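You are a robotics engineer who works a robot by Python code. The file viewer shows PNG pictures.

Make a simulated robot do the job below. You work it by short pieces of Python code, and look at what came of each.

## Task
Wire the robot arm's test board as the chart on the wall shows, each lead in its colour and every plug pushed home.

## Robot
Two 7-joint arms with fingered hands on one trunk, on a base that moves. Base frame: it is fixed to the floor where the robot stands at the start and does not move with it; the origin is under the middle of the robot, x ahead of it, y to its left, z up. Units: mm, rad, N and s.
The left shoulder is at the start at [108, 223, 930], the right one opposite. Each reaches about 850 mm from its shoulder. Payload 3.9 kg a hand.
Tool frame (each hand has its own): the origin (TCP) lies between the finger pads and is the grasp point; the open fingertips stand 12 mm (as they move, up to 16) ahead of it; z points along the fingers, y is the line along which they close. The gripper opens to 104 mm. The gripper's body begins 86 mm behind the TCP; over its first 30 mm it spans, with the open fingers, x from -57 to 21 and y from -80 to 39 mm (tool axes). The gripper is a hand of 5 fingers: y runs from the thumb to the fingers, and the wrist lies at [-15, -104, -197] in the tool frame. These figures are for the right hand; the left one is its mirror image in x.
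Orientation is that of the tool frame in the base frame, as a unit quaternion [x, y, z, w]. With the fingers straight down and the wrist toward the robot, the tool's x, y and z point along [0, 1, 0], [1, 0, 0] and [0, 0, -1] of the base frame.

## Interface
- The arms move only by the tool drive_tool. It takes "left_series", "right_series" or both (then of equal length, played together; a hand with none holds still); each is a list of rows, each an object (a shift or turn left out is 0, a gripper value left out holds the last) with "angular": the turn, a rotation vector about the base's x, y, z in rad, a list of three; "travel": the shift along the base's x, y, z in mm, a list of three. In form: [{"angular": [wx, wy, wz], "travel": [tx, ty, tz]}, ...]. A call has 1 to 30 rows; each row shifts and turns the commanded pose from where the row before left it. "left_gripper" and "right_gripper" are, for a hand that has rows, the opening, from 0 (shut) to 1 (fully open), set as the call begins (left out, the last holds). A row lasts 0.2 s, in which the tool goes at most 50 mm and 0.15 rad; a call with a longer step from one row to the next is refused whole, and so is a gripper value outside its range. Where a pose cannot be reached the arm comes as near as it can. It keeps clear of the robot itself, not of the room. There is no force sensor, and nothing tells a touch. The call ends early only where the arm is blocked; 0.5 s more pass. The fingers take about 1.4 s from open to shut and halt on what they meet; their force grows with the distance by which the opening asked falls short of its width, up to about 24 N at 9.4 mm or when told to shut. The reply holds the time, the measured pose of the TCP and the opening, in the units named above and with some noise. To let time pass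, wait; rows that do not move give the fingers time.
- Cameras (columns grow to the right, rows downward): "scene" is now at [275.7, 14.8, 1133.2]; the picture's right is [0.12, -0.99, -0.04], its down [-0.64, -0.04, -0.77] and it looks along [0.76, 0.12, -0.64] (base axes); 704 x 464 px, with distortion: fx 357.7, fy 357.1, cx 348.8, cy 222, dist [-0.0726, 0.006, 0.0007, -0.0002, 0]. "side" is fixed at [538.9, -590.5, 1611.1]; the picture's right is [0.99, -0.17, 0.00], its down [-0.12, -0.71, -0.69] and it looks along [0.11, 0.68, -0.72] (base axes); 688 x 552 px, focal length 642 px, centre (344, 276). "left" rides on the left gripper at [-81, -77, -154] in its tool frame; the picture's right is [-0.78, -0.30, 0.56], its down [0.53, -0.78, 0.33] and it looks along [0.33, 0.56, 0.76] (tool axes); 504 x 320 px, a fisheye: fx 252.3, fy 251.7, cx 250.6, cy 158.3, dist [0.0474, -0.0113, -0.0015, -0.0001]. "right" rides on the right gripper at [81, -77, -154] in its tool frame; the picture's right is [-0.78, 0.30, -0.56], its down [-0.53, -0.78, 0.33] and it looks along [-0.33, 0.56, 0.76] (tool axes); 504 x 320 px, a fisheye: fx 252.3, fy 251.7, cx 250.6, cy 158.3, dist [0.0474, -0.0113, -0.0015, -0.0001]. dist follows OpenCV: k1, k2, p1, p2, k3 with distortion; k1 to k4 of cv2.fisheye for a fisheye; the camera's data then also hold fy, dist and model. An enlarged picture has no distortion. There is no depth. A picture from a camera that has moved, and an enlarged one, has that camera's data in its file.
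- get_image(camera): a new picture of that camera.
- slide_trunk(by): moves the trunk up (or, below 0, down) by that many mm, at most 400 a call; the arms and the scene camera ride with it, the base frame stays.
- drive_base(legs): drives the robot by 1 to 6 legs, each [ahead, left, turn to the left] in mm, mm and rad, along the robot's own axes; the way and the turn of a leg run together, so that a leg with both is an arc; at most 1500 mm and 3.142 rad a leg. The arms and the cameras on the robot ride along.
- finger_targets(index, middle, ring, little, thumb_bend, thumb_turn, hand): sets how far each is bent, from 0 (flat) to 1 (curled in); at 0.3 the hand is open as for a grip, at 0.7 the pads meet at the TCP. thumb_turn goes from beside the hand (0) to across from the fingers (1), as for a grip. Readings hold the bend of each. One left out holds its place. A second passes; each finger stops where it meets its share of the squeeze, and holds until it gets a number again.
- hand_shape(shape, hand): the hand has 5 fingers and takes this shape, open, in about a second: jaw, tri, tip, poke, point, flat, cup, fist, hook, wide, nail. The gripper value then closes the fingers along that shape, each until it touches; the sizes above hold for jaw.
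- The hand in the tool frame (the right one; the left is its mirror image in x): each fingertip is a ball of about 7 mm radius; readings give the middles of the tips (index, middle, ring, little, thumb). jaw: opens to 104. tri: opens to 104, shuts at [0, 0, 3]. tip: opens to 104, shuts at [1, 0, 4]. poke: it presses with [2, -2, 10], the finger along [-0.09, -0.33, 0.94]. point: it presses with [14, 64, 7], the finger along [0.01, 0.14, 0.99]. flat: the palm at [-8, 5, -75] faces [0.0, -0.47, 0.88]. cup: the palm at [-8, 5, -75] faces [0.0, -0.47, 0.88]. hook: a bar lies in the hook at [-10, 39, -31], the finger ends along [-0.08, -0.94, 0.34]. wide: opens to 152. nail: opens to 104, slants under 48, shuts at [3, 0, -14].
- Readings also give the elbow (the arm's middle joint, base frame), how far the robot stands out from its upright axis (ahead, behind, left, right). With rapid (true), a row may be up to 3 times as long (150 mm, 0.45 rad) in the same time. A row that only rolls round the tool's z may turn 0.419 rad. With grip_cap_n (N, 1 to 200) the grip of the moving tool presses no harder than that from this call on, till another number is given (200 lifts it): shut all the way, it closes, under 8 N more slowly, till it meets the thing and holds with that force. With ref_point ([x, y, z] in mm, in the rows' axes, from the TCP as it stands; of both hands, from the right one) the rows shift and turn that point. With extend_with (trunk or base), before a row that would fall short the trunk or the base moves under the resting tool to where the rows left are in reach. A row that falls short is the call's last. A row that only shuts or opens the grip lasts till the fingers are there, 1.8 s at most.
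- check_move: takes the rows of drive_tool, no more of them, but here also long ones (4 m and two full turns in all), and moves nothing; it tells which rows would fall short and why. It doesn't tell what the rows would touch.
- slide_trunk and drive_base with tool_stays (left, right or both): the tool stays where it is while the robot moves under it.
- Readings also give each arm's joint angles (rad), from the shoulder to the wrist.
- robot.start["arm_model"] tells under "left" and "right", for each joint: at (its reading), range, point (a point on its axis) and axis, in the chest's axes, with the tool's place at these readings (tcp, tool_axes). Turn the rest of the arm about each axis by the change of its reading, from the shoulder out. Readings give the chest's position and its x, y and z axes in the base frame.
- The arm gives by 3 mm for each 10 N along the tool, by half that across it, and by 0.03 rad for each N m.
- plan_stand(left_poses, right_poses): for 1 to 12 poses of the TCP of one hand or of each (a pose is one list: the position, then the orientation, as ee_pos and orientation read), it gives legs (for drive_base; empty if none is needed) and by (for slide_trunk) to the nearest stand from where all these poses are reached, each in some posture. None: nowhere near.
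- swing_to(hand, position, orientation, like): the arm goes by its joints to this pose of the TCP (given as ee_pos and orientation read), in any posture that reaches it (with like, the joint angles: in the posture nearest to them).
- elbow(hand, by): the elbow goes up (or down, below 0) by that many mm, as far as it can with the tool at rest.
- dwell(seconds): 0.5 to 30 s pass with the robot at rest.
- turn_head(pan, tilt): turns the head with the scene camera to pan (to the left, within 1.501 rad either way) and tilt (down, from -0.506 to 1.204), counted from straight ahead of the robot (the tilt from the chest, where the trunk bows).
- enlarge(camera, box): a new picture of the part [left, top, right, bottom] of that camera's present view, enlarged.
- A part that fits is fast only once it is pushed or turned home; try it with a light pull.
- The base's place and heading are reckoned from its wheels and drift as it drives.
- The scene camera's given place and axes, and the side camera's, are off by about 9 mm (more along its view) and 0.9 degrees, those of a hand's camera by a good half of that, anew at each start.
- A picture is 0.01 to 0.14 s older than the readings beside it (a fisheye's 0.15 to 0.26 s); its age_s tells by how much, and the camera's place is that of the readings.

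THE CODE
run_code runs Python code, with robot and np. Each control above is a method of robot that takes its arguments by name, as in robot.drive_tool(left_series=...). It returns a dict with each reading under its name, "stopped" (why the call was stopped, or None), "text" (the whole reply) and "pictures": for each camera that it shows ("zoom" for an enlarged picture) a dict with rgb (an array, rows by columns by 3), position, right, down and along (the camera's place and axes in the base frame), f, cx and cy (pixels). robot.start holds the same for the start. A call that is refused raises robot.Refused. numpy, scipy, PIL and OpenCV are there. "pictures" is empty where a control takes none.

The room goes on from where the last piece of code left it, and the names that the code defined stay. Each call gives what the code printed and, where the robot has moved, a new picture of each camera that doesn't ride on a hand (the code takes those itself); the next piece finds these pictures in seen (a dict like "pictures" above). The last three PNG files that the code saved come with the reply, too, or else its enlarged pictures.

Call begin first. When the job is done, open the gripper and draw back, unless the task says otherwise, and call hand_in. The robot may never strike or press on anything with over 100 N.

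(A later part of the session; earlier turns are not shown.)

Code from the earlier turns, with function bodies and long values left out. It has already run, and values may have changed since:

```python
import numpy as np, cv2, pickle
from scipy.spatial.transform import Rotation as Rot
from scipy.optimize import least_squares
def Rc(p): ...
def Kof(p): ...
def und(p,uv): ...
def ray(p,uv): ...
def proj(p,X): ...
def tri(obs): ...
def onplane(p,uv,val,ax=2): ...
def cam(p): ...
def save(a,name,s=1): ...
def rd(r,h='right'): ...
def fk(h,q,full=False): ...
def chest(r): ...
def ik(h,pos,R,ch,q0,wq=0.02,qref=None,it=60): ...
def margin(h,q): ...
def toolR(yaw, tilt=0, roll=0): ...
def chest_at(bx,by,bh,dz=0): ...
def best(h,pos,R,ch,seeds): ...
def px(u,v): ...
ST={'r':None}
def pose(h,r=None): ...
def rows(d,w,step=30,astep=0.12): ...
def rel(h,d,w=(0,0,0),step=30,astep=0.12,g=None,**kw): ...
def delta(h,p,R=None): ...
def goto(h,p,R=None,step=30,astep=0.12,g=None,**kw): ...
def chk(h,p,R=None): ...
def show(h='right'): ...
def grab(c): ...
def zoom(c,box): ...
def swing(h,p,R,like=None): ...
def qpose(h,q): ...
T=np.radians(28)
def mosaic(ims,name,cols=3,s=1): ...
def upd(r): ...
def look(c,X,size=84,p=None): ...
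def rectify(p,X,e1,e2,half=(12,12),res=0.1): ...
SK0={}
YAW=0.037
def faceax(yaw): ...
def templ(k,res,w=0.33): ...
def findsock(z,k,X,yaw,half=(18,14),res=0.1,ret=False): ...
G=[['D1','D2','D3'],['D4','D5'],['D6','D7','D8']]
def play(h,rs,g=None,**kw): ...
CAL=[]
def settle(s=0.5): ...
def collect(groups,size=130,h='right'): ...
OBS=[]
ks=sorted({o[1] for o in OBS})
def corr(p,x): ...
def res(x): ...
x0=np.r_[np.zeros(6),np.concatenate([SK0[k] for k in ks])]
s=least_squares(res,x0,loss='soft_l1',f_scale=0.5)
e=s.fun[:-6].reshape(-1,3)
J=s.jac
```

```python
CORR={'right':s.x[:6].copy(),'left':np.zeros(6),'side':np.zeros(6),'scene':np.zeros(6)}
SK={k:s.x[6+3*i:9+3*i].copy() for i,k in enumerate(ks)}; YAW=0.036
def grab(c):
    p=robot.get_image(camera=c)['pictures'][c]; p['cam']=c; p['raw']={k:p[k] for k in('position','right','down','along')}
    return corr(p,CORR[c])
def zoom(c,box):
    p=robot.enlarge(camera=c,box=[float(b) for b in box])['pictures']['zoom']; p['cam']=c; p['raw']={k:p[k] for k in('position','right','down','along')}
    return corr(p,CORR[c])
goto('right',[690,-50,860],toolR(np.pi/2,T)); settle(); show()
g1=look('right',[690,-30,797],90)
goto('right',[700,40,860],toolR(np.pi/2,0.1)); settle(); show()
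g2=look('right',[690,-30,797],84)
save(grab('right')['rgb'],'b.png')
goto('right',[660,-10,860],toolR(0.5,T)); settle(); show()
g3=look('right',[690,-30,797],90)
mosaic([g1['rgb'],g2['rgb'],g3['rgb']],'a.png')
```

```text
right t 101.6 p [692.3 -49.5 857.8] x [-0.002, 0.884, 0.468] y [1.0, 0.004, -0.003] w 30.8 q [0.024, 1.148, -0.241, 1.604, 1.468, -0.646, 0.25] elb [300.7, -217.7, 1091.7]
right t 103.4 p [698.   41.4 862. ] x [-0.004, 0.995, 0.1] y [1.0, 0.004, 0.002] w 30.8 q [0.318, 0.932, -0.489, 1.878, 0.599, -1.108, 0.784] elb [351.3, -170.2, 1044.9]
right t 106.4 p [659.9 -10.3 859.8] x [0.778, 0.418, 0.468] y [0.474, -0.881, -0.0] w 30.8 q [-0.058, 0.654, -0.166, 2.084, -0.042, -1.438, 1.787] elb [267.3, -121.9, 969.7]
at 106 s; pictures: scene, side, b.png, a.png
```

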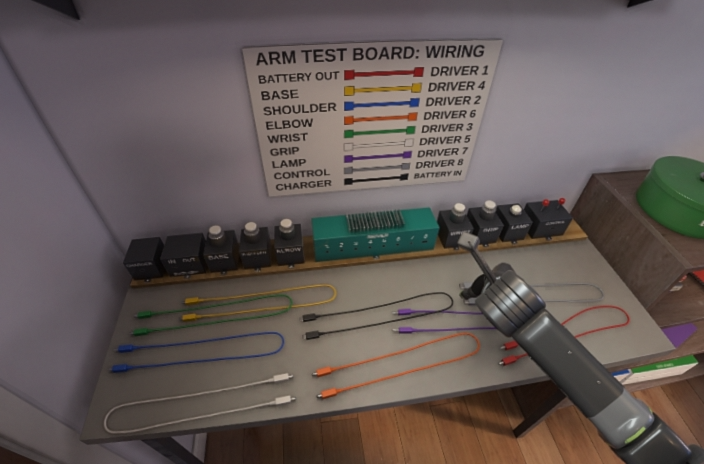

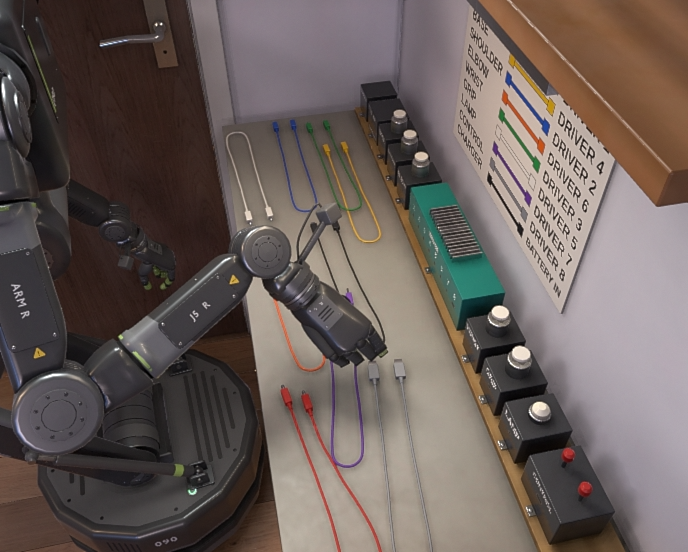

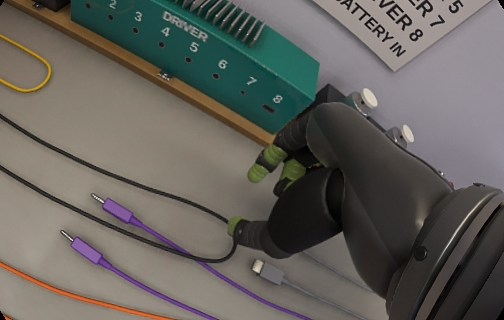

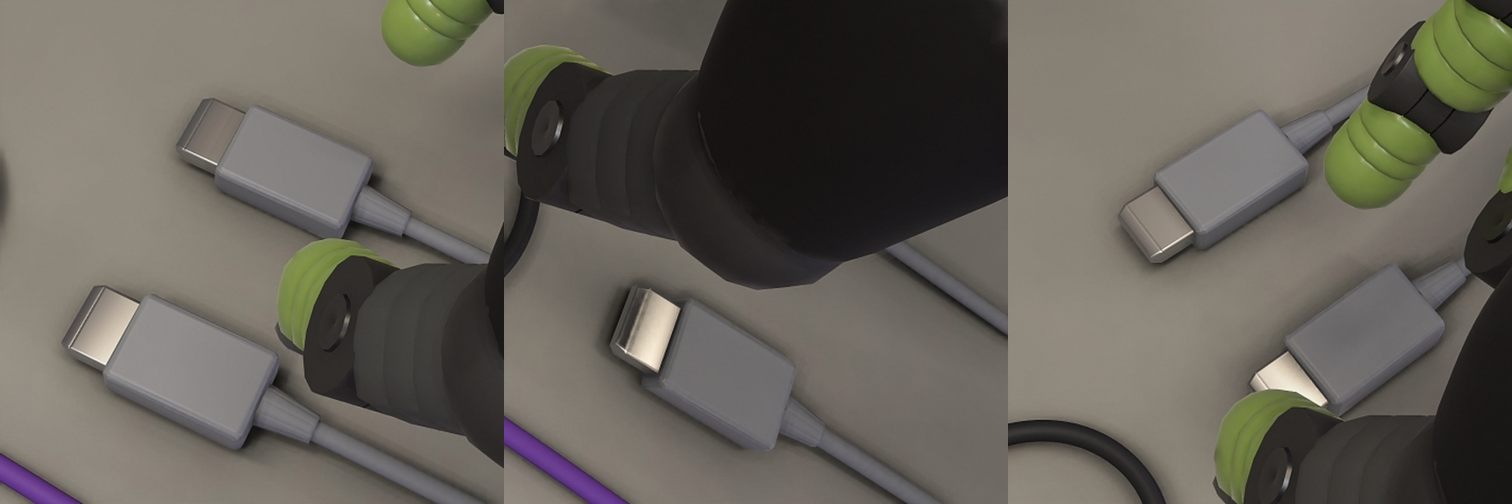

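```python
for a,b in [((255,107),(149,178)),((372,158),(254,112)),((343,218),(295,155)),((219,168),(189,224))]: print(tri([(g1,a),(g3,b)]))
lib6='''
from scipy.spatial import ConvexHull
from scipy.ndimage import map_coordinates, gaussian_filter
def rbox(x0,x1,w,h,r=1.0):
    P=[]
    ds=[np.array(d,float)/np.linalg.norm(d) for d in [(1,0,0),(0,1,0),(0,0,1),(1,1,0),(1,0,1),(0,1,1),(1,1,1),(2,1,0),(1,2,0),(0,1,2),(0,2,1),(1,0,2),(2,0,1)]]
    for sx,x in((-1,x0+r),(1,x1-r)):
        for sy in(-1,1):
            for sz in(-1,1):
                for d in ds: P.append([x+sx*r*d[0],sy*(w/2-r+r*d[1]),sz*(h/2-r+r*d[2])])
    return np.array(P)
def ring(x,r,n=24):
    a=np.arange(n)*2*np.pi/n; return np.c_[np.full(n,x),r*np.cos(a),r*np.sin(a)]
def rect(x,w,h): return np.array([[x,sy*w/2,sz*h/2] for sy in(-1,1) for sz in(-1,1)])
def parts(m):
    body=rbox(-m['L'],0,m['W'],m['H'],m.get('r',1.0))
    P=m['P'];t=m['t'];c=m['c']
    if 'd' in m: pin=np.vstack([ring(0,m['d']/2),ring(P-t,m['d']/2),ring(P,m['d']/2-c)])
    else: pin=np.vstack([rect(0,m['w'],m['h']),rect(P-t,m['w'],m['h']),rect(P,m['w']-2*c,m['h']-2*c)])
    rel_=np.vstack([ring(-m['L'],m['r0']),ring(-m['L']-m['S'],m['r1'])])
    return [body,pin,rel_]
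def pproj(p,X):
    c=(X-np.array(p['position']))@Rc(p); return np.c_[c[:,0]/c[:,2]*p['f']+p['cx'],c[:,1]/c[:,2]*p['f']+p['cy']]
def sil(p,m,pos,R,ds=5):
    ps=parts(m); U=[pproj(p,q@R.T+pos) for q in ps]; Hs=[ConvexHull(u) for u in U]; out=[]
    for i,(u,H) in enumerate(zip(U,Hs)):
        v=H.vertices; acc=0
        for a,b in zip(v,np.roll(v,-1)):
            e=u[b]-u[a]; l=np.linalg.norm(e)
            if l<1e-6: continue
            n=np.array([e[1],-e[0]])/l
            while acc<l:
                t=acc/l; pt=u[a]+t*e; acc+=ds
                if all(j==i or (Hs[j].equations[:,:2]@pt+Hs[j].equations[:,2]).max()>3 for j in range(3)): out.append((i,a,b,t,pt,n))
            acc-=l
    return out,[u[H.vertices] for u,H in zip(U,Hs)]
def lab(p):
    if 'lab' not in p:
        L=cv2.cvtColor(p['rgb'],cv2.COLOR_RGB2LAB).astype(np.float32); L[...,1:]*=2.5
        p['lab']=cv2.GaussianBlur(L,(0,0),1.0)
    return p['lab']
def fingermask(p):
    if 'fm' not in p:
        h=cv2.cvtColor(cv2.GaussianBlur(p['rgb'],(0,0),1.2),cv2.COLOR_RGB2HSV)
        m=((h[...,0]>=33)&(h[...,0]<=50)&(h[...,1]>90)&(h[...,2]>25)).astype(np.uint8)
        m=cv2.morphologyEx(m,cv2.MORPH_OPEN,np.ones((5,5),np.uint8))
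        p['fm']=cv2.dilate(m,np.ones((9,9),np.uint8))
    return p['fm']
def fitplug(views,m,pos,R,free='xyzRPY',dims=(),rng=(14,9,6,4,3,3),wrel=0.5,prior=(5,0.15),verbose=True):
    pos=np.array(pos,float);R=np.array(R);m=dict(m); idx=['xyzRPY'.index(c) for c in free]; pos0=pos.copy();R0=R.copy()
    for rg in rng:
        C=[]
        for p in views:
            S,_=sil(p,m,pos,R); L=lab(p); fm=fingermask(p); Hh,Ww=fm.shape; ts=np.arange(-rg-1,rg+1.1,0.5)
            mm=np.linalg.norm(pos-p['position'])/p['f']
            for i,a,b,t,pt,n in S:
                if not(rg+2<pt[0]<Ww-rg-3 and rg+2<pt[1]<Hh-rg-3) or fm[int(pt[1]),int(pt[0])]: continue
                if 'mask' in p and p['mask'][int(pt[1]),int(pt[0])]: continue
                tn=np.array([-n[1],n[0]]); pr=0
                for o in(-1.5,0,1.5):
                    q=pt+ts[:,None]*n+o*tn; pr=pr+np.stack([map_coordinates(L[...,k],[q[:,1],q[:,0]],order=1) for k in range(3)],1)/3
                g=np.linalg.norm(pr[2:]-pr[:-2],axis=1); tt=ts[1:-1]; gw=g*np.exp(-tt**2/(2*(rg*1.0)**2)); j=gw.argmax()
                if j==0 or j==len(g)-1 or g[j]<2: continue
                C.append((p,i,a,b,t,pt+n*tt[j],n,min(1,g[j]/8)*(wrel if i==2 else 1)))
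        def upd_(x):
            d=np.zeros(6);d[idx]=x[:len(idx)]; m2=dict(m)
            for k,v in zip(dims,x[len(idx):]): m2[k]=m[k]+v
            return pos+d[:3],Rot.from_rotvec(R@d[3:]/20).as_matrix()@R,m2
        grp={}
        for c in C: grp.setdefault((id(c[0]),c[1]),[]).append(c)
        grp=[(g[0][0],g[0][1],*[np.array([c[k] for c in g]) for k in range(2,8)]) for g in grp.values()]
        def f(x):
            p2,R2,m2=upd_(x); ps=parts(m2); out=[]
            for p,i,a,b,t,q,n,w in grp:
                X=ps[i][a]*(1-t[:,None])+ps[i][b]*t[:,None]; u=pproj(p,X@R2.T+p2); out.append(((u-q)*n).sum(1)*w)
            return np.r_[np.concatenate(out),(p2-pos0)/prior[0],Rot.from_matrix(R2@R0.T).as_rotvec()/prior[1],x[len(idx):]/3]
        s=least_squares(f,np.zeros(len(idx)+len(dims)),loss='cauchy',f_scale=max(0.8,rg/4),diff_step=None)
        pos,R,m=upd_(s.x)
    if verbose: print('fit n',len(C),'inl',round(float((abs(s.fun)<1).mean()),2),'pos',pos,'ypr',ypr(R),{k:round(float(m[k]),2) for k in dims})
    return pos,R,m
def ypr(R): return np.degrees(Rot.from_matrix(R).as_euler('ZYX'))*[1,-1,1]   # yaw, pitch(nose up +), roll
def plugR(yaw,pitch=0,roll=0): return Rot.from_euler('ZYX',[yaw,-pitch,roll]).as_matrix()
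def overlay(p,m,pos,R,s=1.0,marks=(),crop=None):
    im=cv2.resize(p['rgb'],None,fx=s,fy=s,interpolation=cv2.INTER_CUBIC).copy()
    if m is not None:
        S,_=sil(p,m,pos,R,ds=4)
        for o in S: cv2.circle(im,tuple(int(round(v)) for v in (o[4]+.5)*s-.5),1,(0,255,255),-1)
    for X in marks:
        u=(proj(p,X)+.5)*s-.5; cv2.drawMarker(im,(int(round(u[0])),int(round(u[1]))),(255,0,255),cv2.MARKER_CROSS,11,1)
    if crop is not None:
        c=(proj(p,pos)*s).astype(int); h=crop//2; x0=int(np.clip(c[0]-h,0,max(0,im.shape[1]-crop)));y0=int(np.clip(c[1]-h,0,max(0,im.shape[0]-crop))); im=im[y0:y0+crop,x0:x0+crop]
    return im
'''
open('/workdir/lib6.py','w').write(lib6); exec(lib6)
MA=dict(L=24,W=16,H=8,P=10,t=2.5,c=1.2,w=12,h=4.5,r0=3.3,r1=2.5,S=9)
F=(tri([(g1,(255,107)),(g3,(149,178))])[0]+tri([(g1,(219,168)),(g3,(189,224))])[0])/2-[0,0,4]
pos,R,m=fitplug([g1,g3],MA,F,plugR(np.pi/2+0.05),free='xyzY',dims=['L','W','H','P','w','r0','r1','S'])
mosaic([overlay(g,m,pos,R,2,crop=700) for g in (g1,g3)],'a.png')
```

```text
(array([710.53, -20.7 , 805.73]), [0.17, 0.17])
(array([707.73, -44.87, 807.6 ]), [0.2, 0.2])
(array([694.7 , -43.64, 808.95]), [0.58, 0.58])
(array([696.89, -19.24, 807.46]), [1.01, 1.01])
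fit n 157 inl 0.87 pos [704.01 -18.05 803.58] ypr [85.03 -0.    0.  ] {'L': 27.04, 'W': 11.89, 'H': 8.45, 'P': 7.91, 'w': 10.92, 'r0': 1.22, 'r1': 5.03, 'S': -24.7}
at 106 s; pictures: a.png
```

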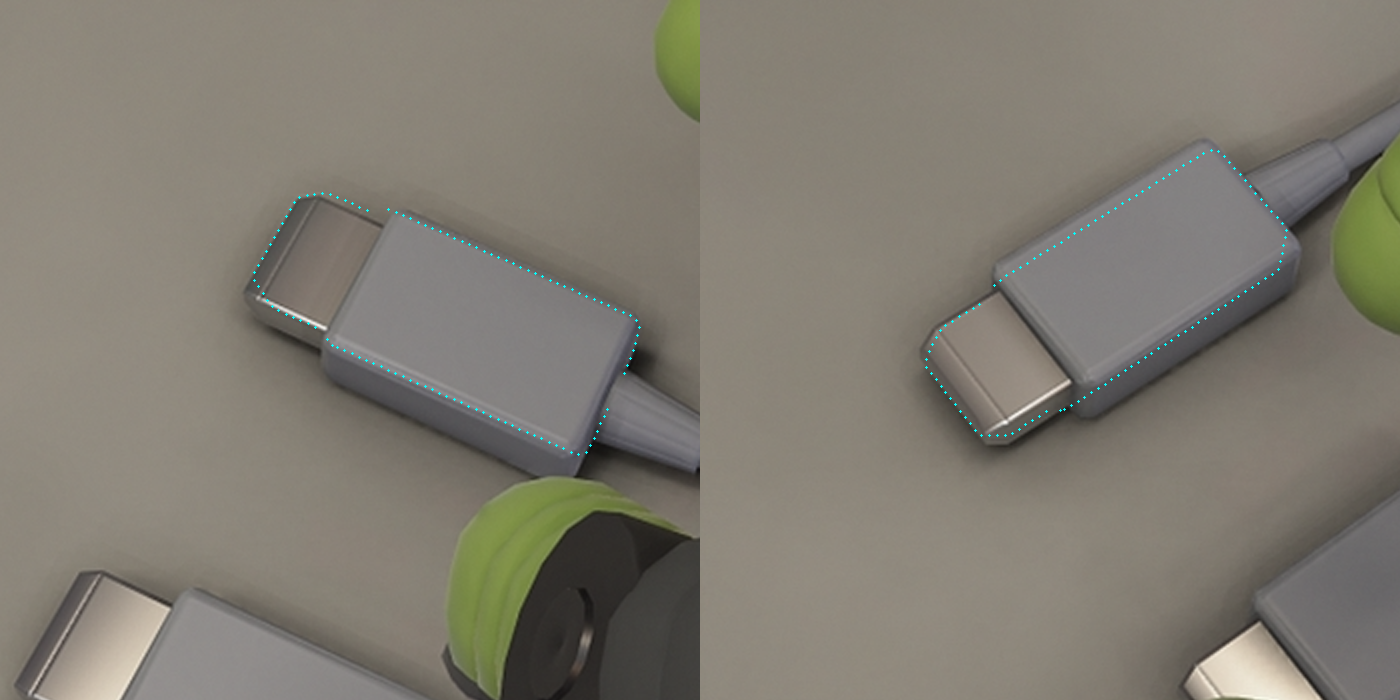

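```python
MA=dict(L=27,W=16,H=9,P=9,t=2.0,c=1.0,w=12,h=4.5,r0=3.4,r1=2.6,S=10)
pos,R,m=fitplug([g1,g3],MA,[703.5,-19,802.5],plugR(np.radians(85.5)),free='xyzY',rng=(8,6,4,3))
pos,R,m=fitplug([g1,g3],m,pos,R,free='xyzY',dims=['L','W','H','P','w','r0','r1'],rng=(4,3,3))
pos2,R2,m2=fitplug([g1,g2,g3],m,[663.5,-15,802.5],plugR(np.radians(87)),free='xyzY',rng=(14,8,6,4,3))
mosaic([overlay(g,m,pos,R,2,crop=600) for g in (g1,g3)]+[overlay(g,m,pos2,R2,2,crop=600) for g in (g1,g2,g3)],'a.png')
```

```text
fit n 229 inl 0.77 pos [703.69 -18.84 801.84] ypr [84.7 -0.   0. ] {}
fit n 231 inl 0.83 pos [703.15 -18.95 803.44] ypr [84.25 -0.    0.  ] {'L': 25.92, 'W': 15.31, 'H': 9.91, 'P': 8.82, 'w': 12.55, 'r0': 3.53, 'r1': 2.38}
fit n 340 inl 0.66 pos [663.76 -15.89 801.25] ypr [84.65 -0.    0.  ] {}
at 106 s; pictures: a.png
```

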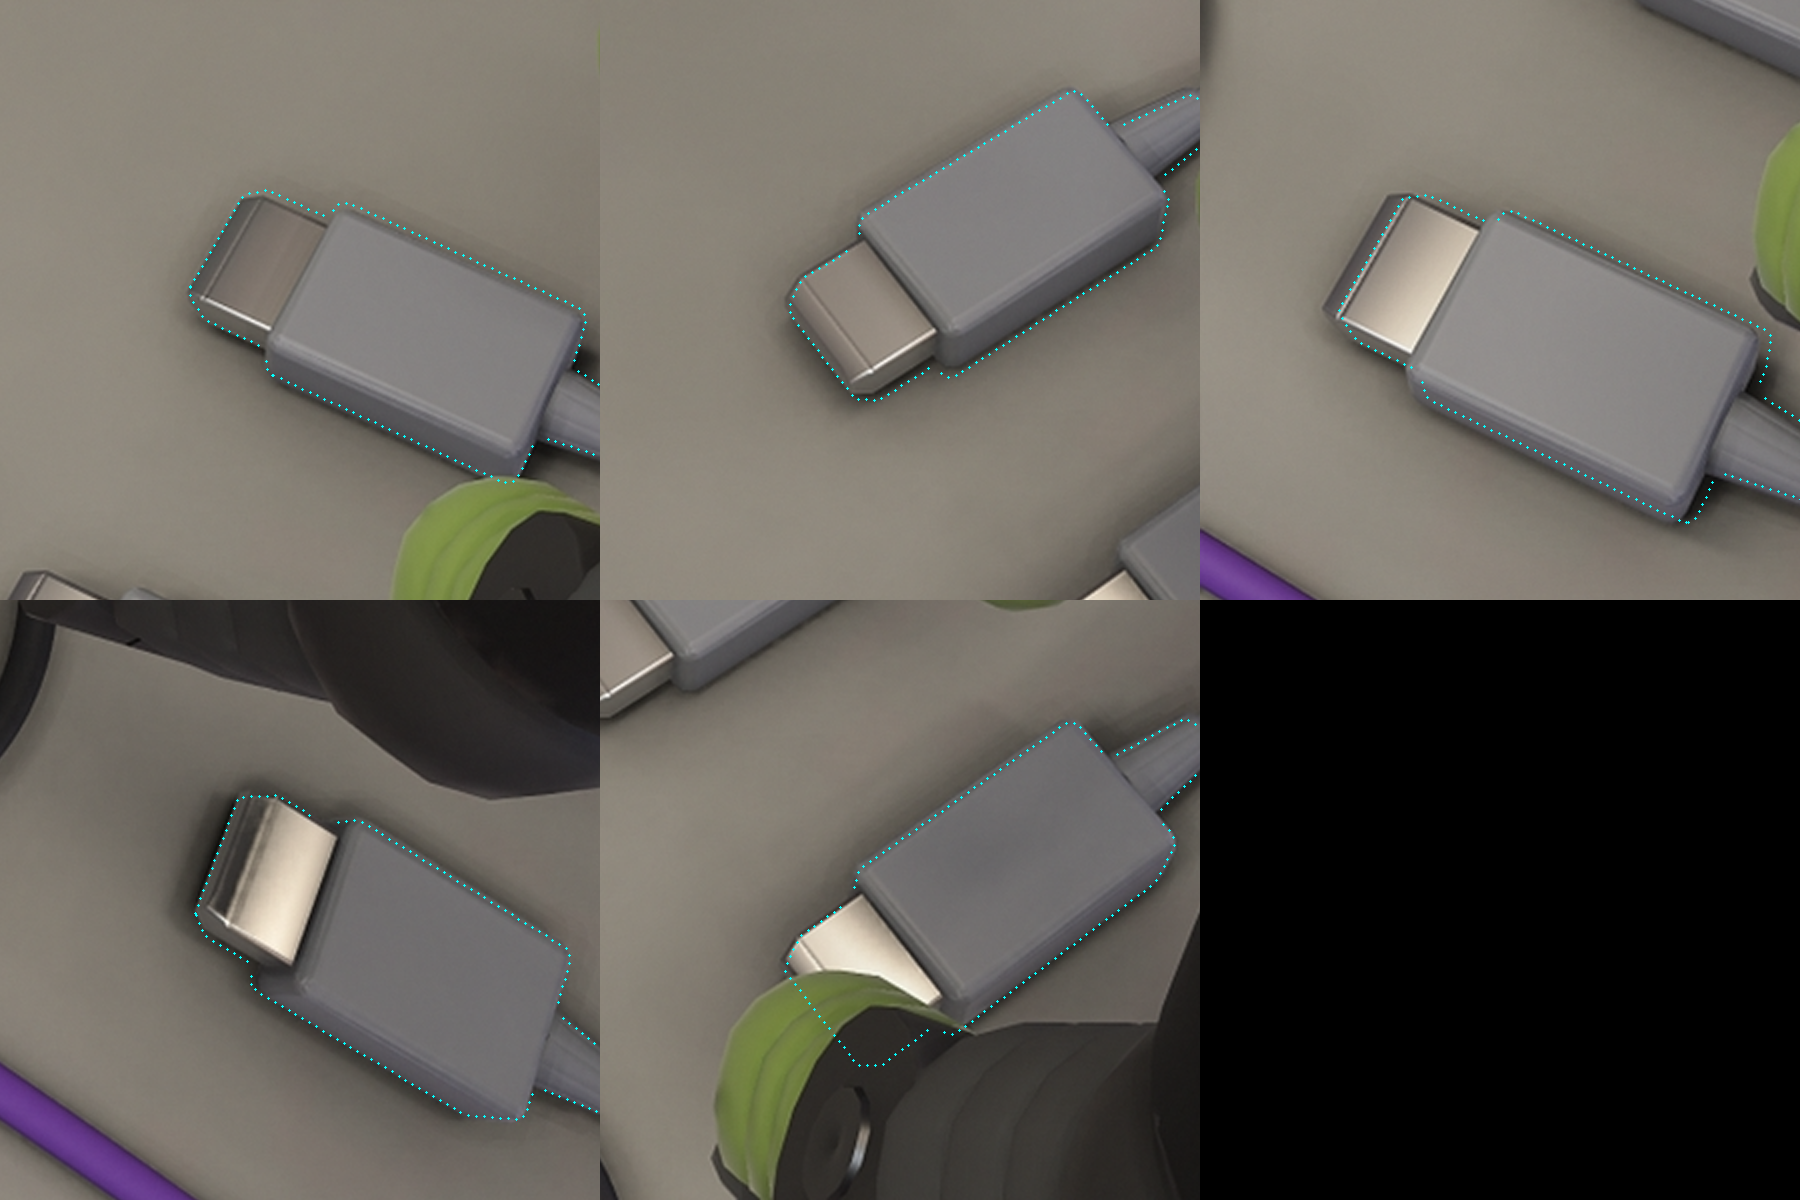

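```python
MA=dict(L=26,W=16,H=8.5,P=9,t=2.0,c=1.0,w=12,h=4.5,r0=3.5,r1=2.4,S=10)
PP=np.array([703.2,-18.9,802.]); PR=plugR(np.radians(84.5))
TIP=np.array([0.7,-0.8,3.3])
Rg=toolR(np.radians(84.5),T)
gp=PP+PR@[-15,0,0]
goto('right',gp-Rg@TIP+[0,0,35],Rg,g=0.28); settle(); show(); print(ST['r']['right_fingertips'])
for d in [[0,0,-.5]]*4+[[0,0,.5]]*4+[[.5,0,0]]*3+[[-.5,0,0]]*3+[[0,.5,0]]*3+[[0,-.5,0]]*3:
    rel('right',d); print(d,ST['r']['right_ee_pos'],ST['r']['time'])
z=look('right',gp+[0,0,10],110)
print(gp-Rg@TIP+[0,0,35])
save(overlay(z,MA,PP,PR,1.5),'a.png')
```

```text
right t 109.1 p [703.7 -36.5 839.7] x [0.083, 0.878, 0.471] y [0.995, -0.096, 0.004] w 29.7 q [0.145, 1.173, -0.471, 1.609, 1.283, -0.503, 0.538] elb [313.0, -216.4, 1099.6]
[[-0.2, 23.0, 4.6], [-8.7, -3.6, -47.0], [-25.4, -7.0, -56.3], [-36.0, -8.6, -61.6], [0.1, -22.6, 3.7]]
[0, 0, -0.5] [701.2, -35.3, 838.2] 109.6
[0, 0, -0.5] [703.1, -36.9, 837.9] 110.1
[0, 0, -0.5] [702.3, -36.1, 838.6] 110.5
[0, 0, -0.5] [702.6, -36.3, 838.1] 110.9
[0, 0, 0.5] [702.7, -36.3, 838.1] 111.2
[0, 0, 0.5] [702.9, -35.1, 836.3] 111.6
[0, 0, 0.5] [703.0, -34.9, 836.5] 112.0
[0, 0, 0.5] [701.2, -34.9, 840.1] 112.6
[0.5, 0, 0] [702.6, -36.2, 838.1] 113.2
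[0.5, 0, 0] [702.9, -36.3, 838.4] 113.5
[0.5, 0, 0] [704.2, -37.4, 839.7] 114.1
[-0.5, 0, 0] [703.8, -35.9, 839.6] 114.4
[-0.5, 0, 0] [701.3, -35.6, 840.3] 115.1
[-0.5, 0, 0] [701.3, -35.6, 840.3] 115.4
[0, 0.5, 0] [701.3, -35.7, 840.3] 115.7
[0, 0.5, 0] [701.3, -35.7, 840.3] 116.0
[0, 0.5, 0] [700.7, -35.0, 838.8] 116.5
[0, -0.5, 0] [700.7, -34.9, 838.8] 116.7
[0, -0.5, 0] [702.3, -35.3, 839.3] 117.3
[0, -0.5, 0] [702.4, -35.4, 839.3] 117.5
[702.35 -36.06 839.59]
at 118 s; pictures: scene, side, a.png
```

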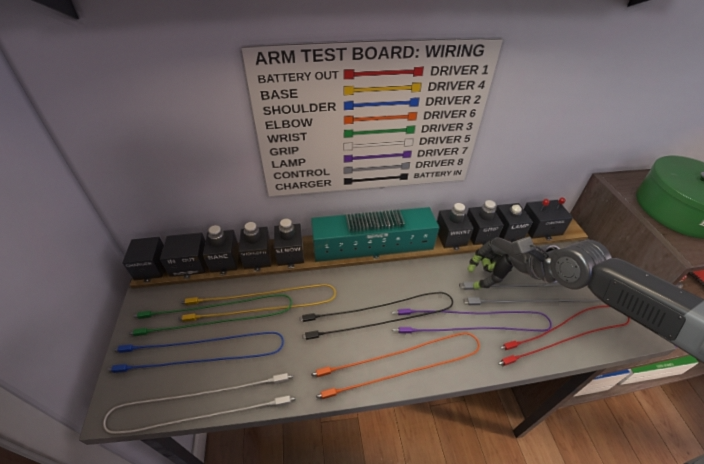

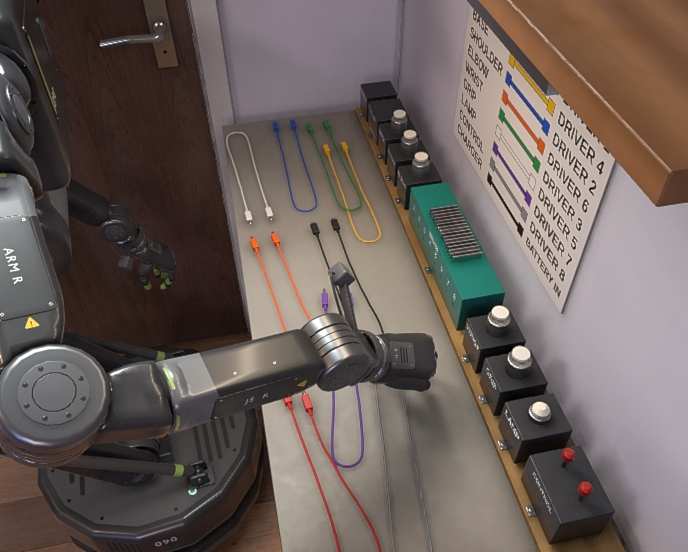

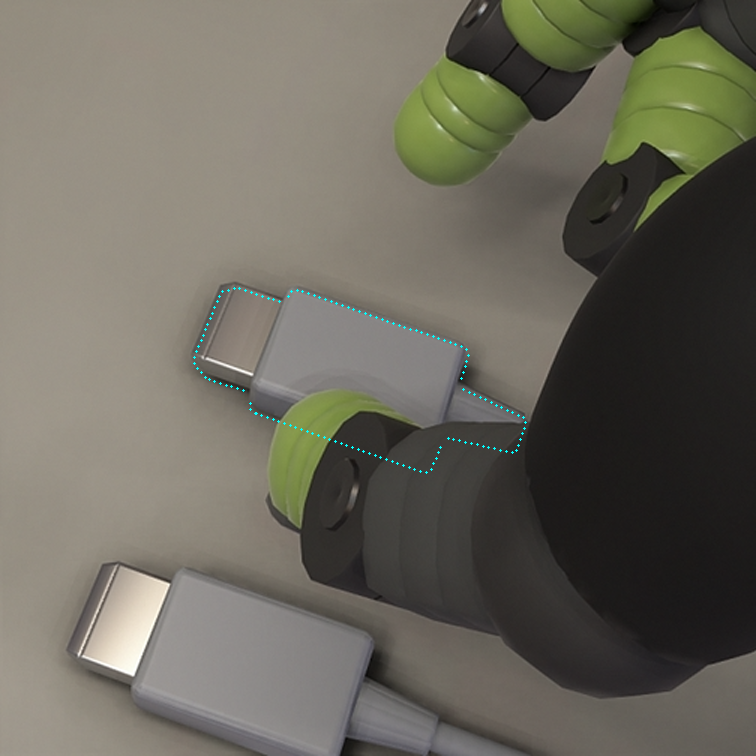

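```python
def rawzoom(c,box): return robot.enlarge(camera=c,box=box)['pictures']['zoom']
p=grab('right'); u=proj(p,[664,-22,802]); box=[u[0]-42,u[1]-42,u[0]+42,u[1]+42]
def gr(z): return cv2.cvtColor(z['rgb'],cv2.COLOR_RGB2GRAY).astype(np.float32)
settle(); z0=zoom('right',box); X=np.array([664,-12,804.]); u0=proj(z0,X).round().astype(int); tp=gr(z0)[u0[1]-50:u0[1]+50,u0[0]-50:u0[0]+50]
mmpx=np.linalg.norm(X-z0['position'])/z0['f']
print('mm/px',mmpx)
for d in [[0,0,0],[0,0,0],[.5,0,0],[.5,0,0],[.5,0,0],[.5,0,0],[0,.5,0],[0,.5,0],[0,.5,0],[0,.5,0],[-2,0,0],[0,-2,0]]:
    rel('right',d); a=ST['r']['right_ee_pos']; settle(); z=zoom('right',box)
    m=cv2.matchTemplate(gr(z),tp,cv2.TM_CCOEFF_NORMED); j,i=np.unravel_index(m.argmax(),m.shape)
    uu=np.array([i+50,j+50])
    print(d,a,ST['r']['right_ee_pos'],'true shift',-(onplane(z0,uu,804)-onplane(z0,u0,804))[:2],'by reading',-(onplane(z0,proj(z,X),804)-X)[:2],ST['r']['right_joint angles'],ST['r']['chest position'])
```

```text
mm/px 0.16750974354155956
[0, 0, 0] [702.3, -35.3, 839.3] [702.3, -35.3, 839.3] true shift [-0. -0.] by reading [-0. -0.] [0.143, 1.173, -0.469, 1.611, 1.279, -0.503, 0.541] [160.0, 285.7, 1231.1]
[0, 0, 0] [702.3, -35.3, 839.3] [702.3, -35.3, 839.3] true shift [-0. -0.] by reading [-0.    0.01] [0.143, 1.173, -0.469, 1.611, 1.279, -0.503, 0.541] [160.0, 285.7, 1231.1]
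[0.5, 0, 0] [702.6, -35.5, 838.8] [702.7, -35.5, 838.8] true shift [ 0.21 -0.25] by reading [ 0.4  -0.63] [0.145, 1.171, -0.471, 1.609, 1.279, -0.503, 0.538] [160.0, 285.7, 1231.1]
[0.5, 0, 0] [702.7, -35.4, 838.8] [702.4, -36.7, 838.5] true shift [ 0.18 -0.1 ] by reading [ 0.4  -0.62] [0.145, 1.171, -0.471, 1.609, 1.279, -0.503, 0.538] [160.0, 285.7, 1231.1]
[0.5, 0, 0] [702.5, -36.7, 838.6] [702.7, -36.3, 838.4] true shift [ 0.75 -0.57] by reading [-0.21 -0.47] [0.147, 1.169, -0.471, 1.606, 1.283, -0.504, 0.534] [160.0, 285.7, 1231.1]
[0.5, 0, 0] [702.7, -36.2, 838.6] [703.1, -36.4, 838.9] true shift [ 1.39 -0.68] by reading [ 0.3  -0.56] [0.148, 1.169, -0.471, 1.606, 1.285, -0.506, 0.532] [160.0, 285.7, 1231.1]
[0, 0.5, 0] [704.5, -35.9, 839.2] [704.5, -35.9, 839.2] true shift [1.63 0.19] by reading [ 2.12 -0.69] [0.152, 1.166, -0.473, 1.604, 1.279, -0.508, 0.534] [160.0, 285.7, 1231.1]
[0, 0.5, 0] [704.5, -35.8, 839.2] [704.4, -35.8, 839.1] true shift [1.63 0.19] by reading [ 2.11 -0.67] [0.152, 1.166, -0.473, 1.604, 1.279, -0.508, 0.534] [160.0, 285.7, 1231.1]
[0, 0.5, 0] [704.6, -33.9, 838.6] [704.6, -33.8, 838.6] true shift [2.16 1.15] by reading [ 3.23 -0.35] [0.154, 1.164, -0.473, 1.606, 1.276, -0.51, 0.539] [160.0, 285.7, 1231.1]
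[0, 0.5, 0] [704.6, -33.8, 838.6] [704.6, -33.8, 838.5] true shift [2.16 1.15] by reading [ 3.18 -0.46] [0.154, 1.164, -0.473, 1.604, 1.276, -0.51, 0.539] [160.0, 285.7, 1231.1]
[-2, 0, 0] [702.3, -33.7, 838.5] [702.3, -34.0, 838.5] true shift [-0.04  1.43] by reading [0.15 1.45] [0.159, 1.182, -0.499, 1.614, 1.276, -0.492, 0.557] [160.0, 285.7, 1231.1]
[0, -2, 0] [702.3, -36.7, 839.0] [702.1, -36.6, 838.9] true shift [-0.04 -1.13] by reading [ 0.04 -1.37] [0.159, 1.183, -0.497, 1.607, 1.29, -0.489, 0.543] [160.0, 285.7, 1231.1]
at 129 s; pictures: scene, side, 250_zoom.png, 253_zoom.png, 256_zoom.png
```

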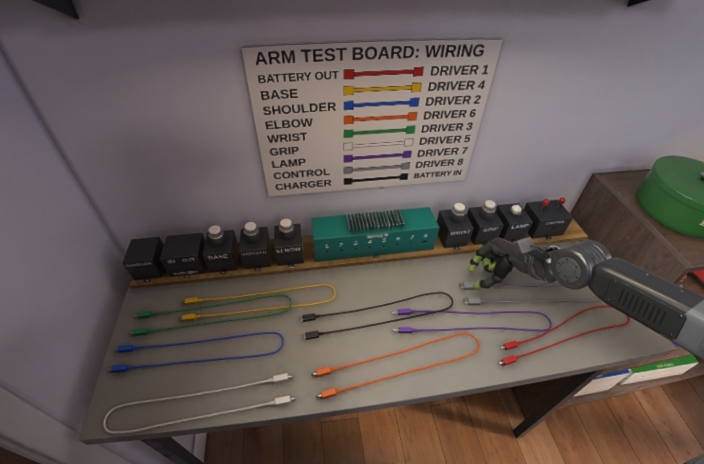

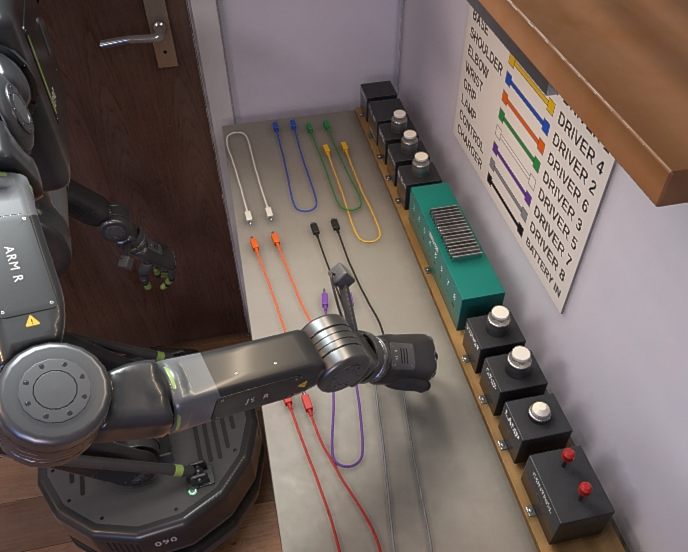

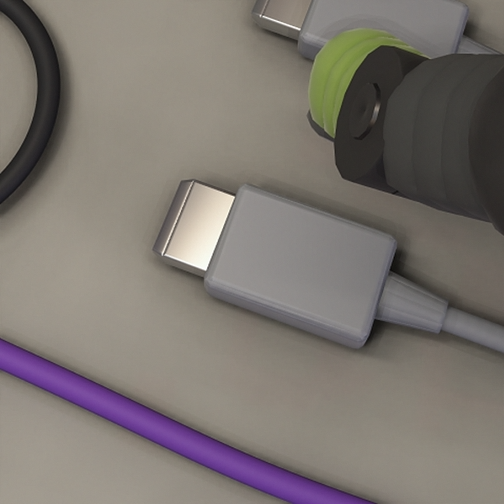

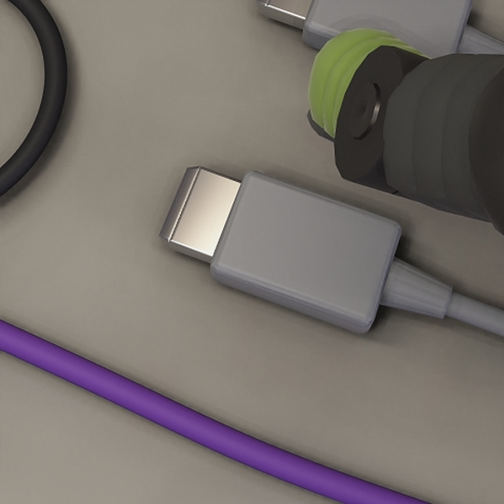

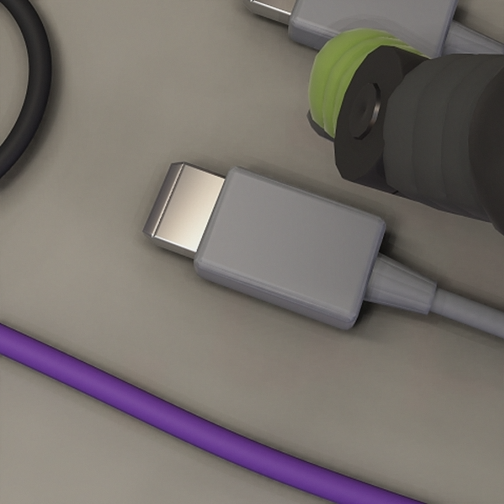

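```python
lib7='''
CMD={}
def sync(h): CMD[h]=list(pose(h))
def blend(h,k=0.25):
    p,R=pose(h); c=CMD[h]; e=p-c[0]; w=Rot.from_matrix(R@c[1].T).as_rotvec()
    if np.linalg.norm(e)>5 or np.linalg.norm(w)>0.04:
        print('  OFF by',e,w*57.3); return False
    c[0]=c[0]+k*e; c[1]=Rot.from_rotvec(k*w).as_matrix()@c[1]; return True
def rel(h,d,w=(0,0,0),step=30,astep=0.12,g=None,free=True,**kw):
    r=play(h,rows(d,w,step,astep),g,**kw)
    CMD[h][0]=CMD[h][0]+np.array(d,float); CMD[h][1]=Rot.from_rotvec(np.array(w,float)).as_matrix()@CMD[h][1]
    if free and (np.linalg.norm(d)>8 or np.linalg.norm(w)>0.05):
        if not blend(h): sync(h); raise RuntimeError('pose not reached')
    return r
def delta(h,p,R=None):
    p0,R0=CMD[h]; return np.array(p,float)-p0,(np.zeros(3) if R is None else Rot.from_matrix(R@R0.T).as_rotvec())
def lag(h): return pose(h)[0]-CMD[h][0]
def tips(h='right'):
    t=np.array(ST['r'][h+'_fingertips']); return t[0],t[4]
'''
open('/workdir/lib7.py','w').write(lib7); exec(lib7)
sync('right'); CMD['right'][0]=np.array([702.5,-36.0,838.8])
goto('right',gp-Rg@TIP+[0,0,12],Rg,step=10); settle(); print(lag('right'))
z1=look('right',gp,84)
for i in range(5):
    rel('right',[0,0,-2],free=False); print('tip z cmd',(CMD['right'][0]+Rg@TIP)[2].round(1),lag('right'),tips())
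settle(); z2=look('right',gp,84)
sz=look('scene',gp,118)
mosaic([overlay(z1,MA,PP,PR),overlay(z2,MA,PP,PR),sz['rgb']],'a.png')
```

```text
[1.04 0.32 0.94]
tip z cmd 812.4 [-1.16  0.12 -1.16] (array([-0.2, 23. ,  4.6]), array([  0.1, -22.6,   3.7]))
tip z cmd 810.4 [ 1.44 -0.18  0.04] (array([-0.2, 23. ,  4.6]), array([  0.1, -22.6,   3.7]))
tip z cmd 808.4 [ 1.44 -0.18  1.84] (array([-0.2, 23. ,  4.6]), array([  0.5, -21.9,   3.4]))
tip z cmd 806.4 [ 0.84 -1.18  4.14] (array([ 0.1, 21.9,  4.9]), array([  1.2, -23. ,   2.6]))
tip z cmd 804.4 [ 0.94 -1.18  6.14] (array([ 0.1, 21.9,  4.9]), array([  1.2, -23. ,   2.6]))
at 134 s; pictures: scene, side
```

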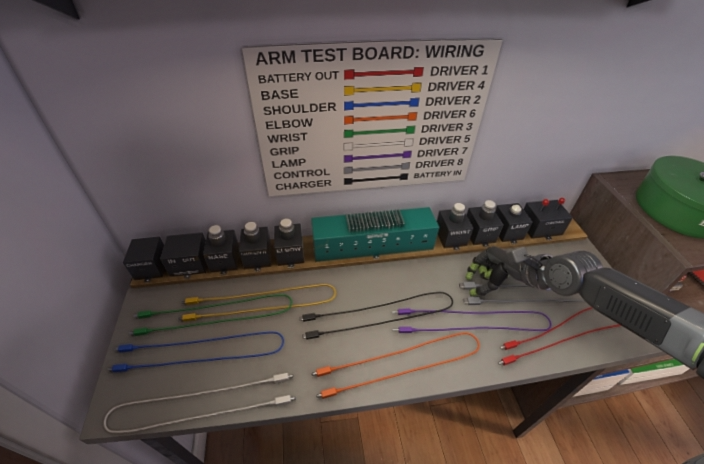

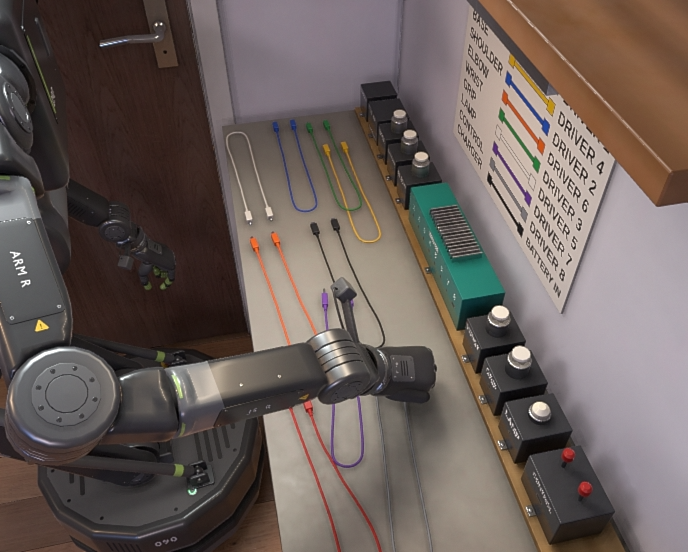

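```python
rel('right',[0,0,5],free=False); print(lag('right'))
def mosaic(ims,name,cols=3,s=1):
    n=len(ims);R_=[]
    for i in range(0,n,cols):
        row=ims[i:i+cols];H=max(a.shape[0] for a in row)
        R_.append(np.hstack([np.pad(a,((0,H-a.shape[0]),(0,0),(0,0))) for a in row]))
    W=max(a.shape[1] for a in R_); M=np.vstack([np.pad(a,((0,0),(0,W-a.shape[1]),(0,0))) for a in R_])
    save(M,name,min(s,1900/W))
mosaic([overlay(z1,MA,PP,PR),overlay(z2,MA,PP,PR),sz['rgb']],'b.png')
```

```text
[ 0.34 -1.28  0.54]
at 134 s; pictures: scene, side, b.png
```

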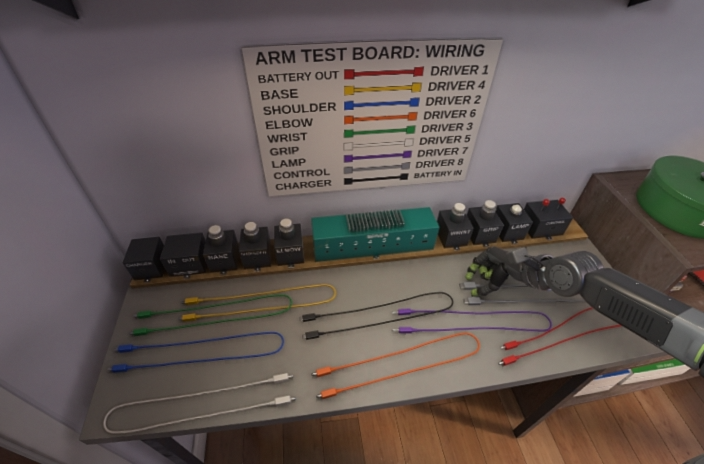

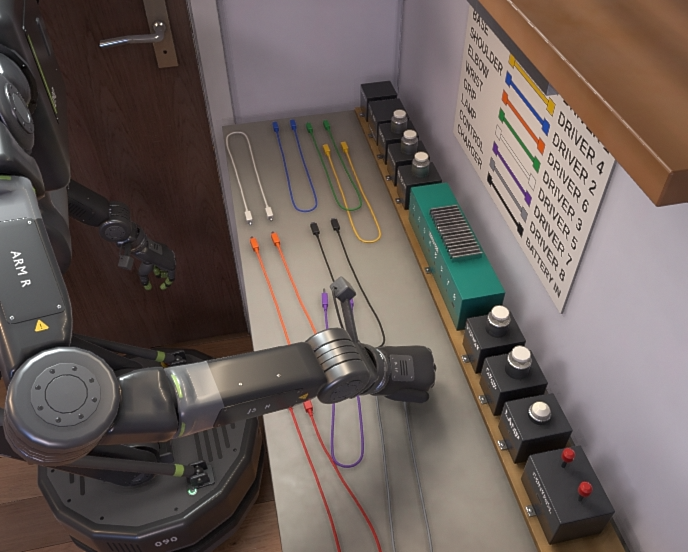

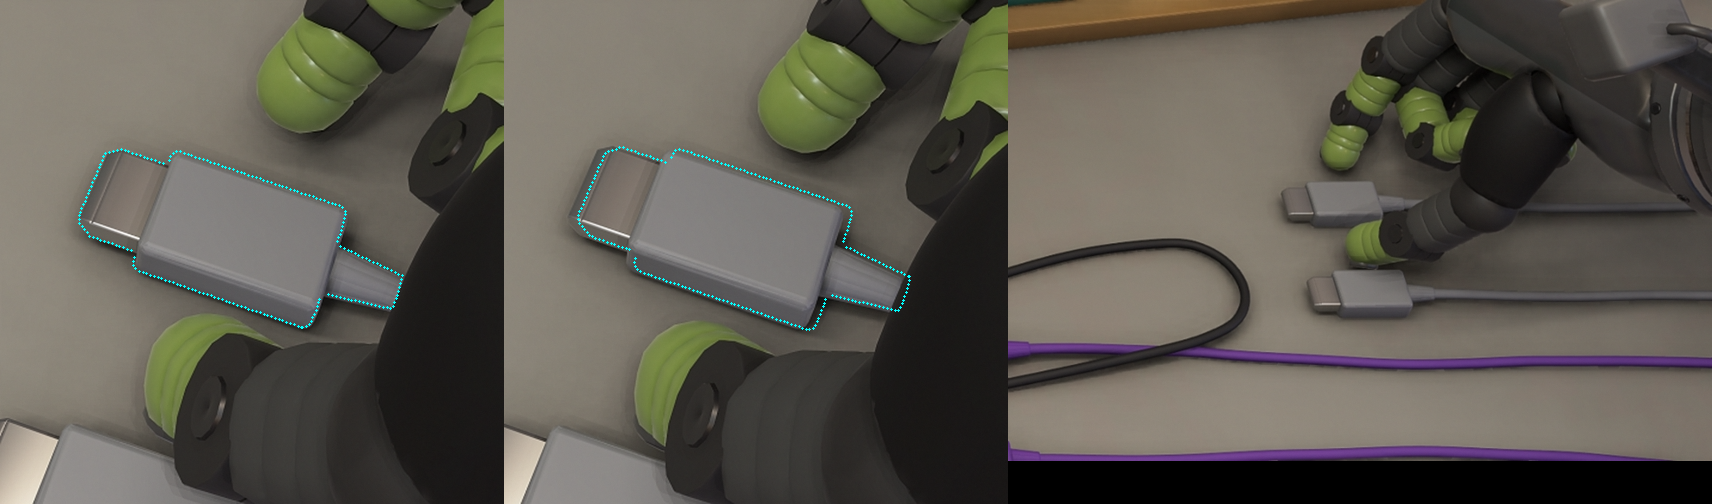

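```python
settle(); p,R=pose('right'); z=look('right',gp,100)
ti,tt=tips(); print(ti,tt)
def circ(im,z,X,r,col,s=1):
    u=proj(z,X); rr=r*z['f']/((X-z['position'])@Rc(z)[:,2]); cv2.circle(im,tuple(int(round(v*s)) for v in u),int(round(rr*s)),col,1)
im=cv2.resize(z['rgb'],None,fx=2,fy=2,interpolation=cv2.INTER_CUBIC)
zr={**z,**z['raw']}
for t in (ti,tt):
    circ(im,z,p+R@t,7,(255,0,255),2); circ(im,zr,p+R@t,7,(0,255,255),2)
save(im,'a.png')
print('cam in tool raw',R.T@(np.array(z['raw']['position'])-p),'corr',R.T@(z['position']-p))
```

```text
[-0.4 22.2  3.6] [ -0.8 -20.6   2.4]
cam in tool raw [  80.09  -79.07 -154.65] corr [  78.22  -85.13 -153.68]
at 135 s; pictures: scene, side, a.png
```

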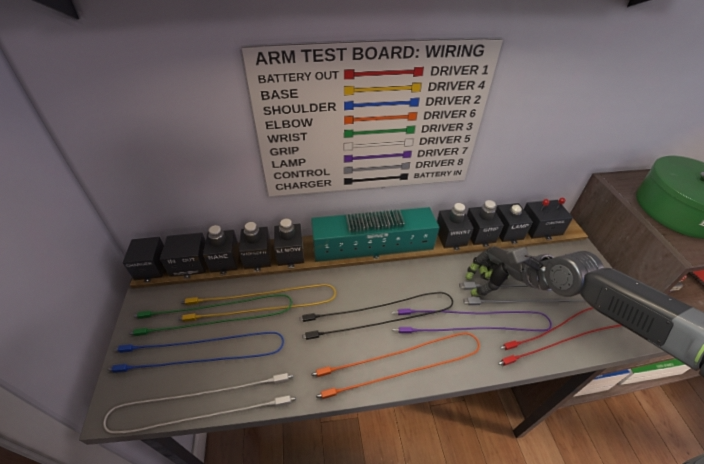

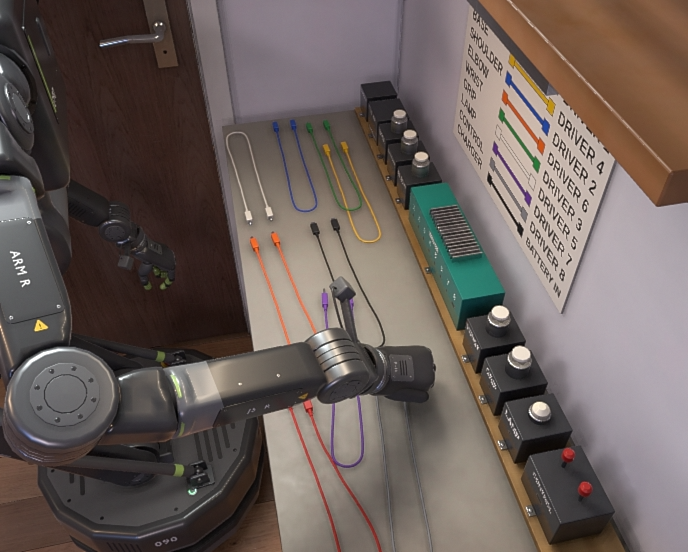

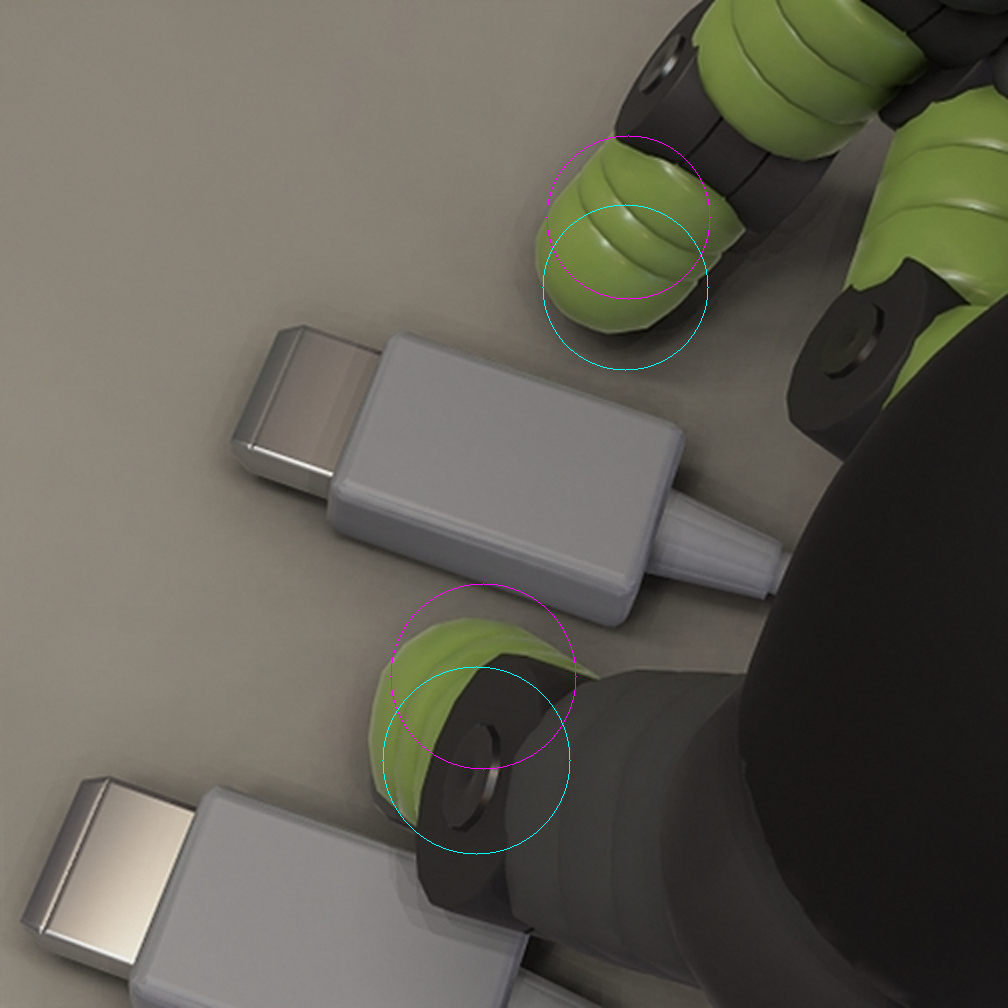

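```python
for c in CAL:
    p_,R_=c['pose']; print(R_.T@(np.array(c['full']['position'])-p_), np.degrees(Rot.from_matrix(R_.T@Rc(c['full'])).as_rotvec()))
OFFt=np.mean([c['pose'][1].T@(np.array(c['full']['position'])-c['pose'][0]) for c in CAL],0)
OFFR=Rot.from_matrix([c['pose'][1].T@Rc(c['full']) for c in CAL]).mean().as_matrix()
zt={**z,'position':OFFt,'right':OFFR[:,0],'down':OFFR[:,1],'along':OFFR[:,2]}
FT=[(zt,(307,127.5),np.array([0,22.3,4.1])),(zt,(231.5,356),np.array([0,-21.7,2.9]))]
def res2(x):
    out=list(res(x))
    for zz,u,X in FT:
        o,d=ray(corr(zz,x[:6]),u); v=X-o; out+=list(3*(v-d*(v@d)))
    return np.array(out)
s2=least_squares(res2,s.x if len(s.x)==len(x0) else x0)
print(s2.x[:3],np.degrees(s2.x[3:6]),s2.fun[-6:]/3)
for i,k in enumerate(ks): print(k,s2.x[6+3*i:9+3*i])
e=s2.fun[:-12].reshape(-1,3)
for ci in range(len(CAL)): print(ci,np.mean([e[i] for i,o in enumerate(OBS) if o[0]==ci],0))
```

```text
[  81.61  -76.25 -153.36] [-38.65  38.27 143.49]
[  82.09  -76.8  -155.15] [-38.62  38.43 143.59]
[  80.44  -75.71 -154.17] [-38.48  38.36 143.65]
[  81.08  -76.12 -154.62] [-38.52  38.56 143.56]
[  80.47  -73.4  -154.6 ] [-38.77  38.36 143.68]
[  82.15  -76.37 -155.07] [-38.75  38.54 143.46]
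[  81.34  -76.98 -155.08] [-38.92  38.46 143.54]
[  81.4   -78.52 -152.61] [-38.61  38.38 143.69]
[-0.89  5.3  -3.17] [0.03 0.23 0.13] [ 0.18  0.66 -0.34 -0.16 -0.66  0.18]
CO [ 819.1  -281.16  845.08]
D1 [798.98 272.98 844.96]
D2 [799.97 240.79 845.13]
D3 [801.   208.63 845.27]
D4 [801.93 176.4  845.11]
D5 [802.87 144.26 845.31]
D6 [803.89 112.32 845.27]
D7 [804.87  80.23 845.39]
D8 [806.16  48.41 845.56]
GR [ 812.74 -109.9   845.2 ]
LA [ 815.05 -185.36  845.46]
WR [808.98 -34.89 845.84]
0 [-0.06 -0.29 -0.25]
1 [-0.43  0.45 -0.24]
2 [ 0.01 -0.18  0.07]
3 [ 0.06 -0.15  0.08]
4 [0.54 0.58 0.41]
5 [-0.73 -0.38 -0.49]
6 [-0.04  0.02  0.04]
7 [0.3  0.16 0.22]
at 135 s; pictures: none, as the robot has not moved
```

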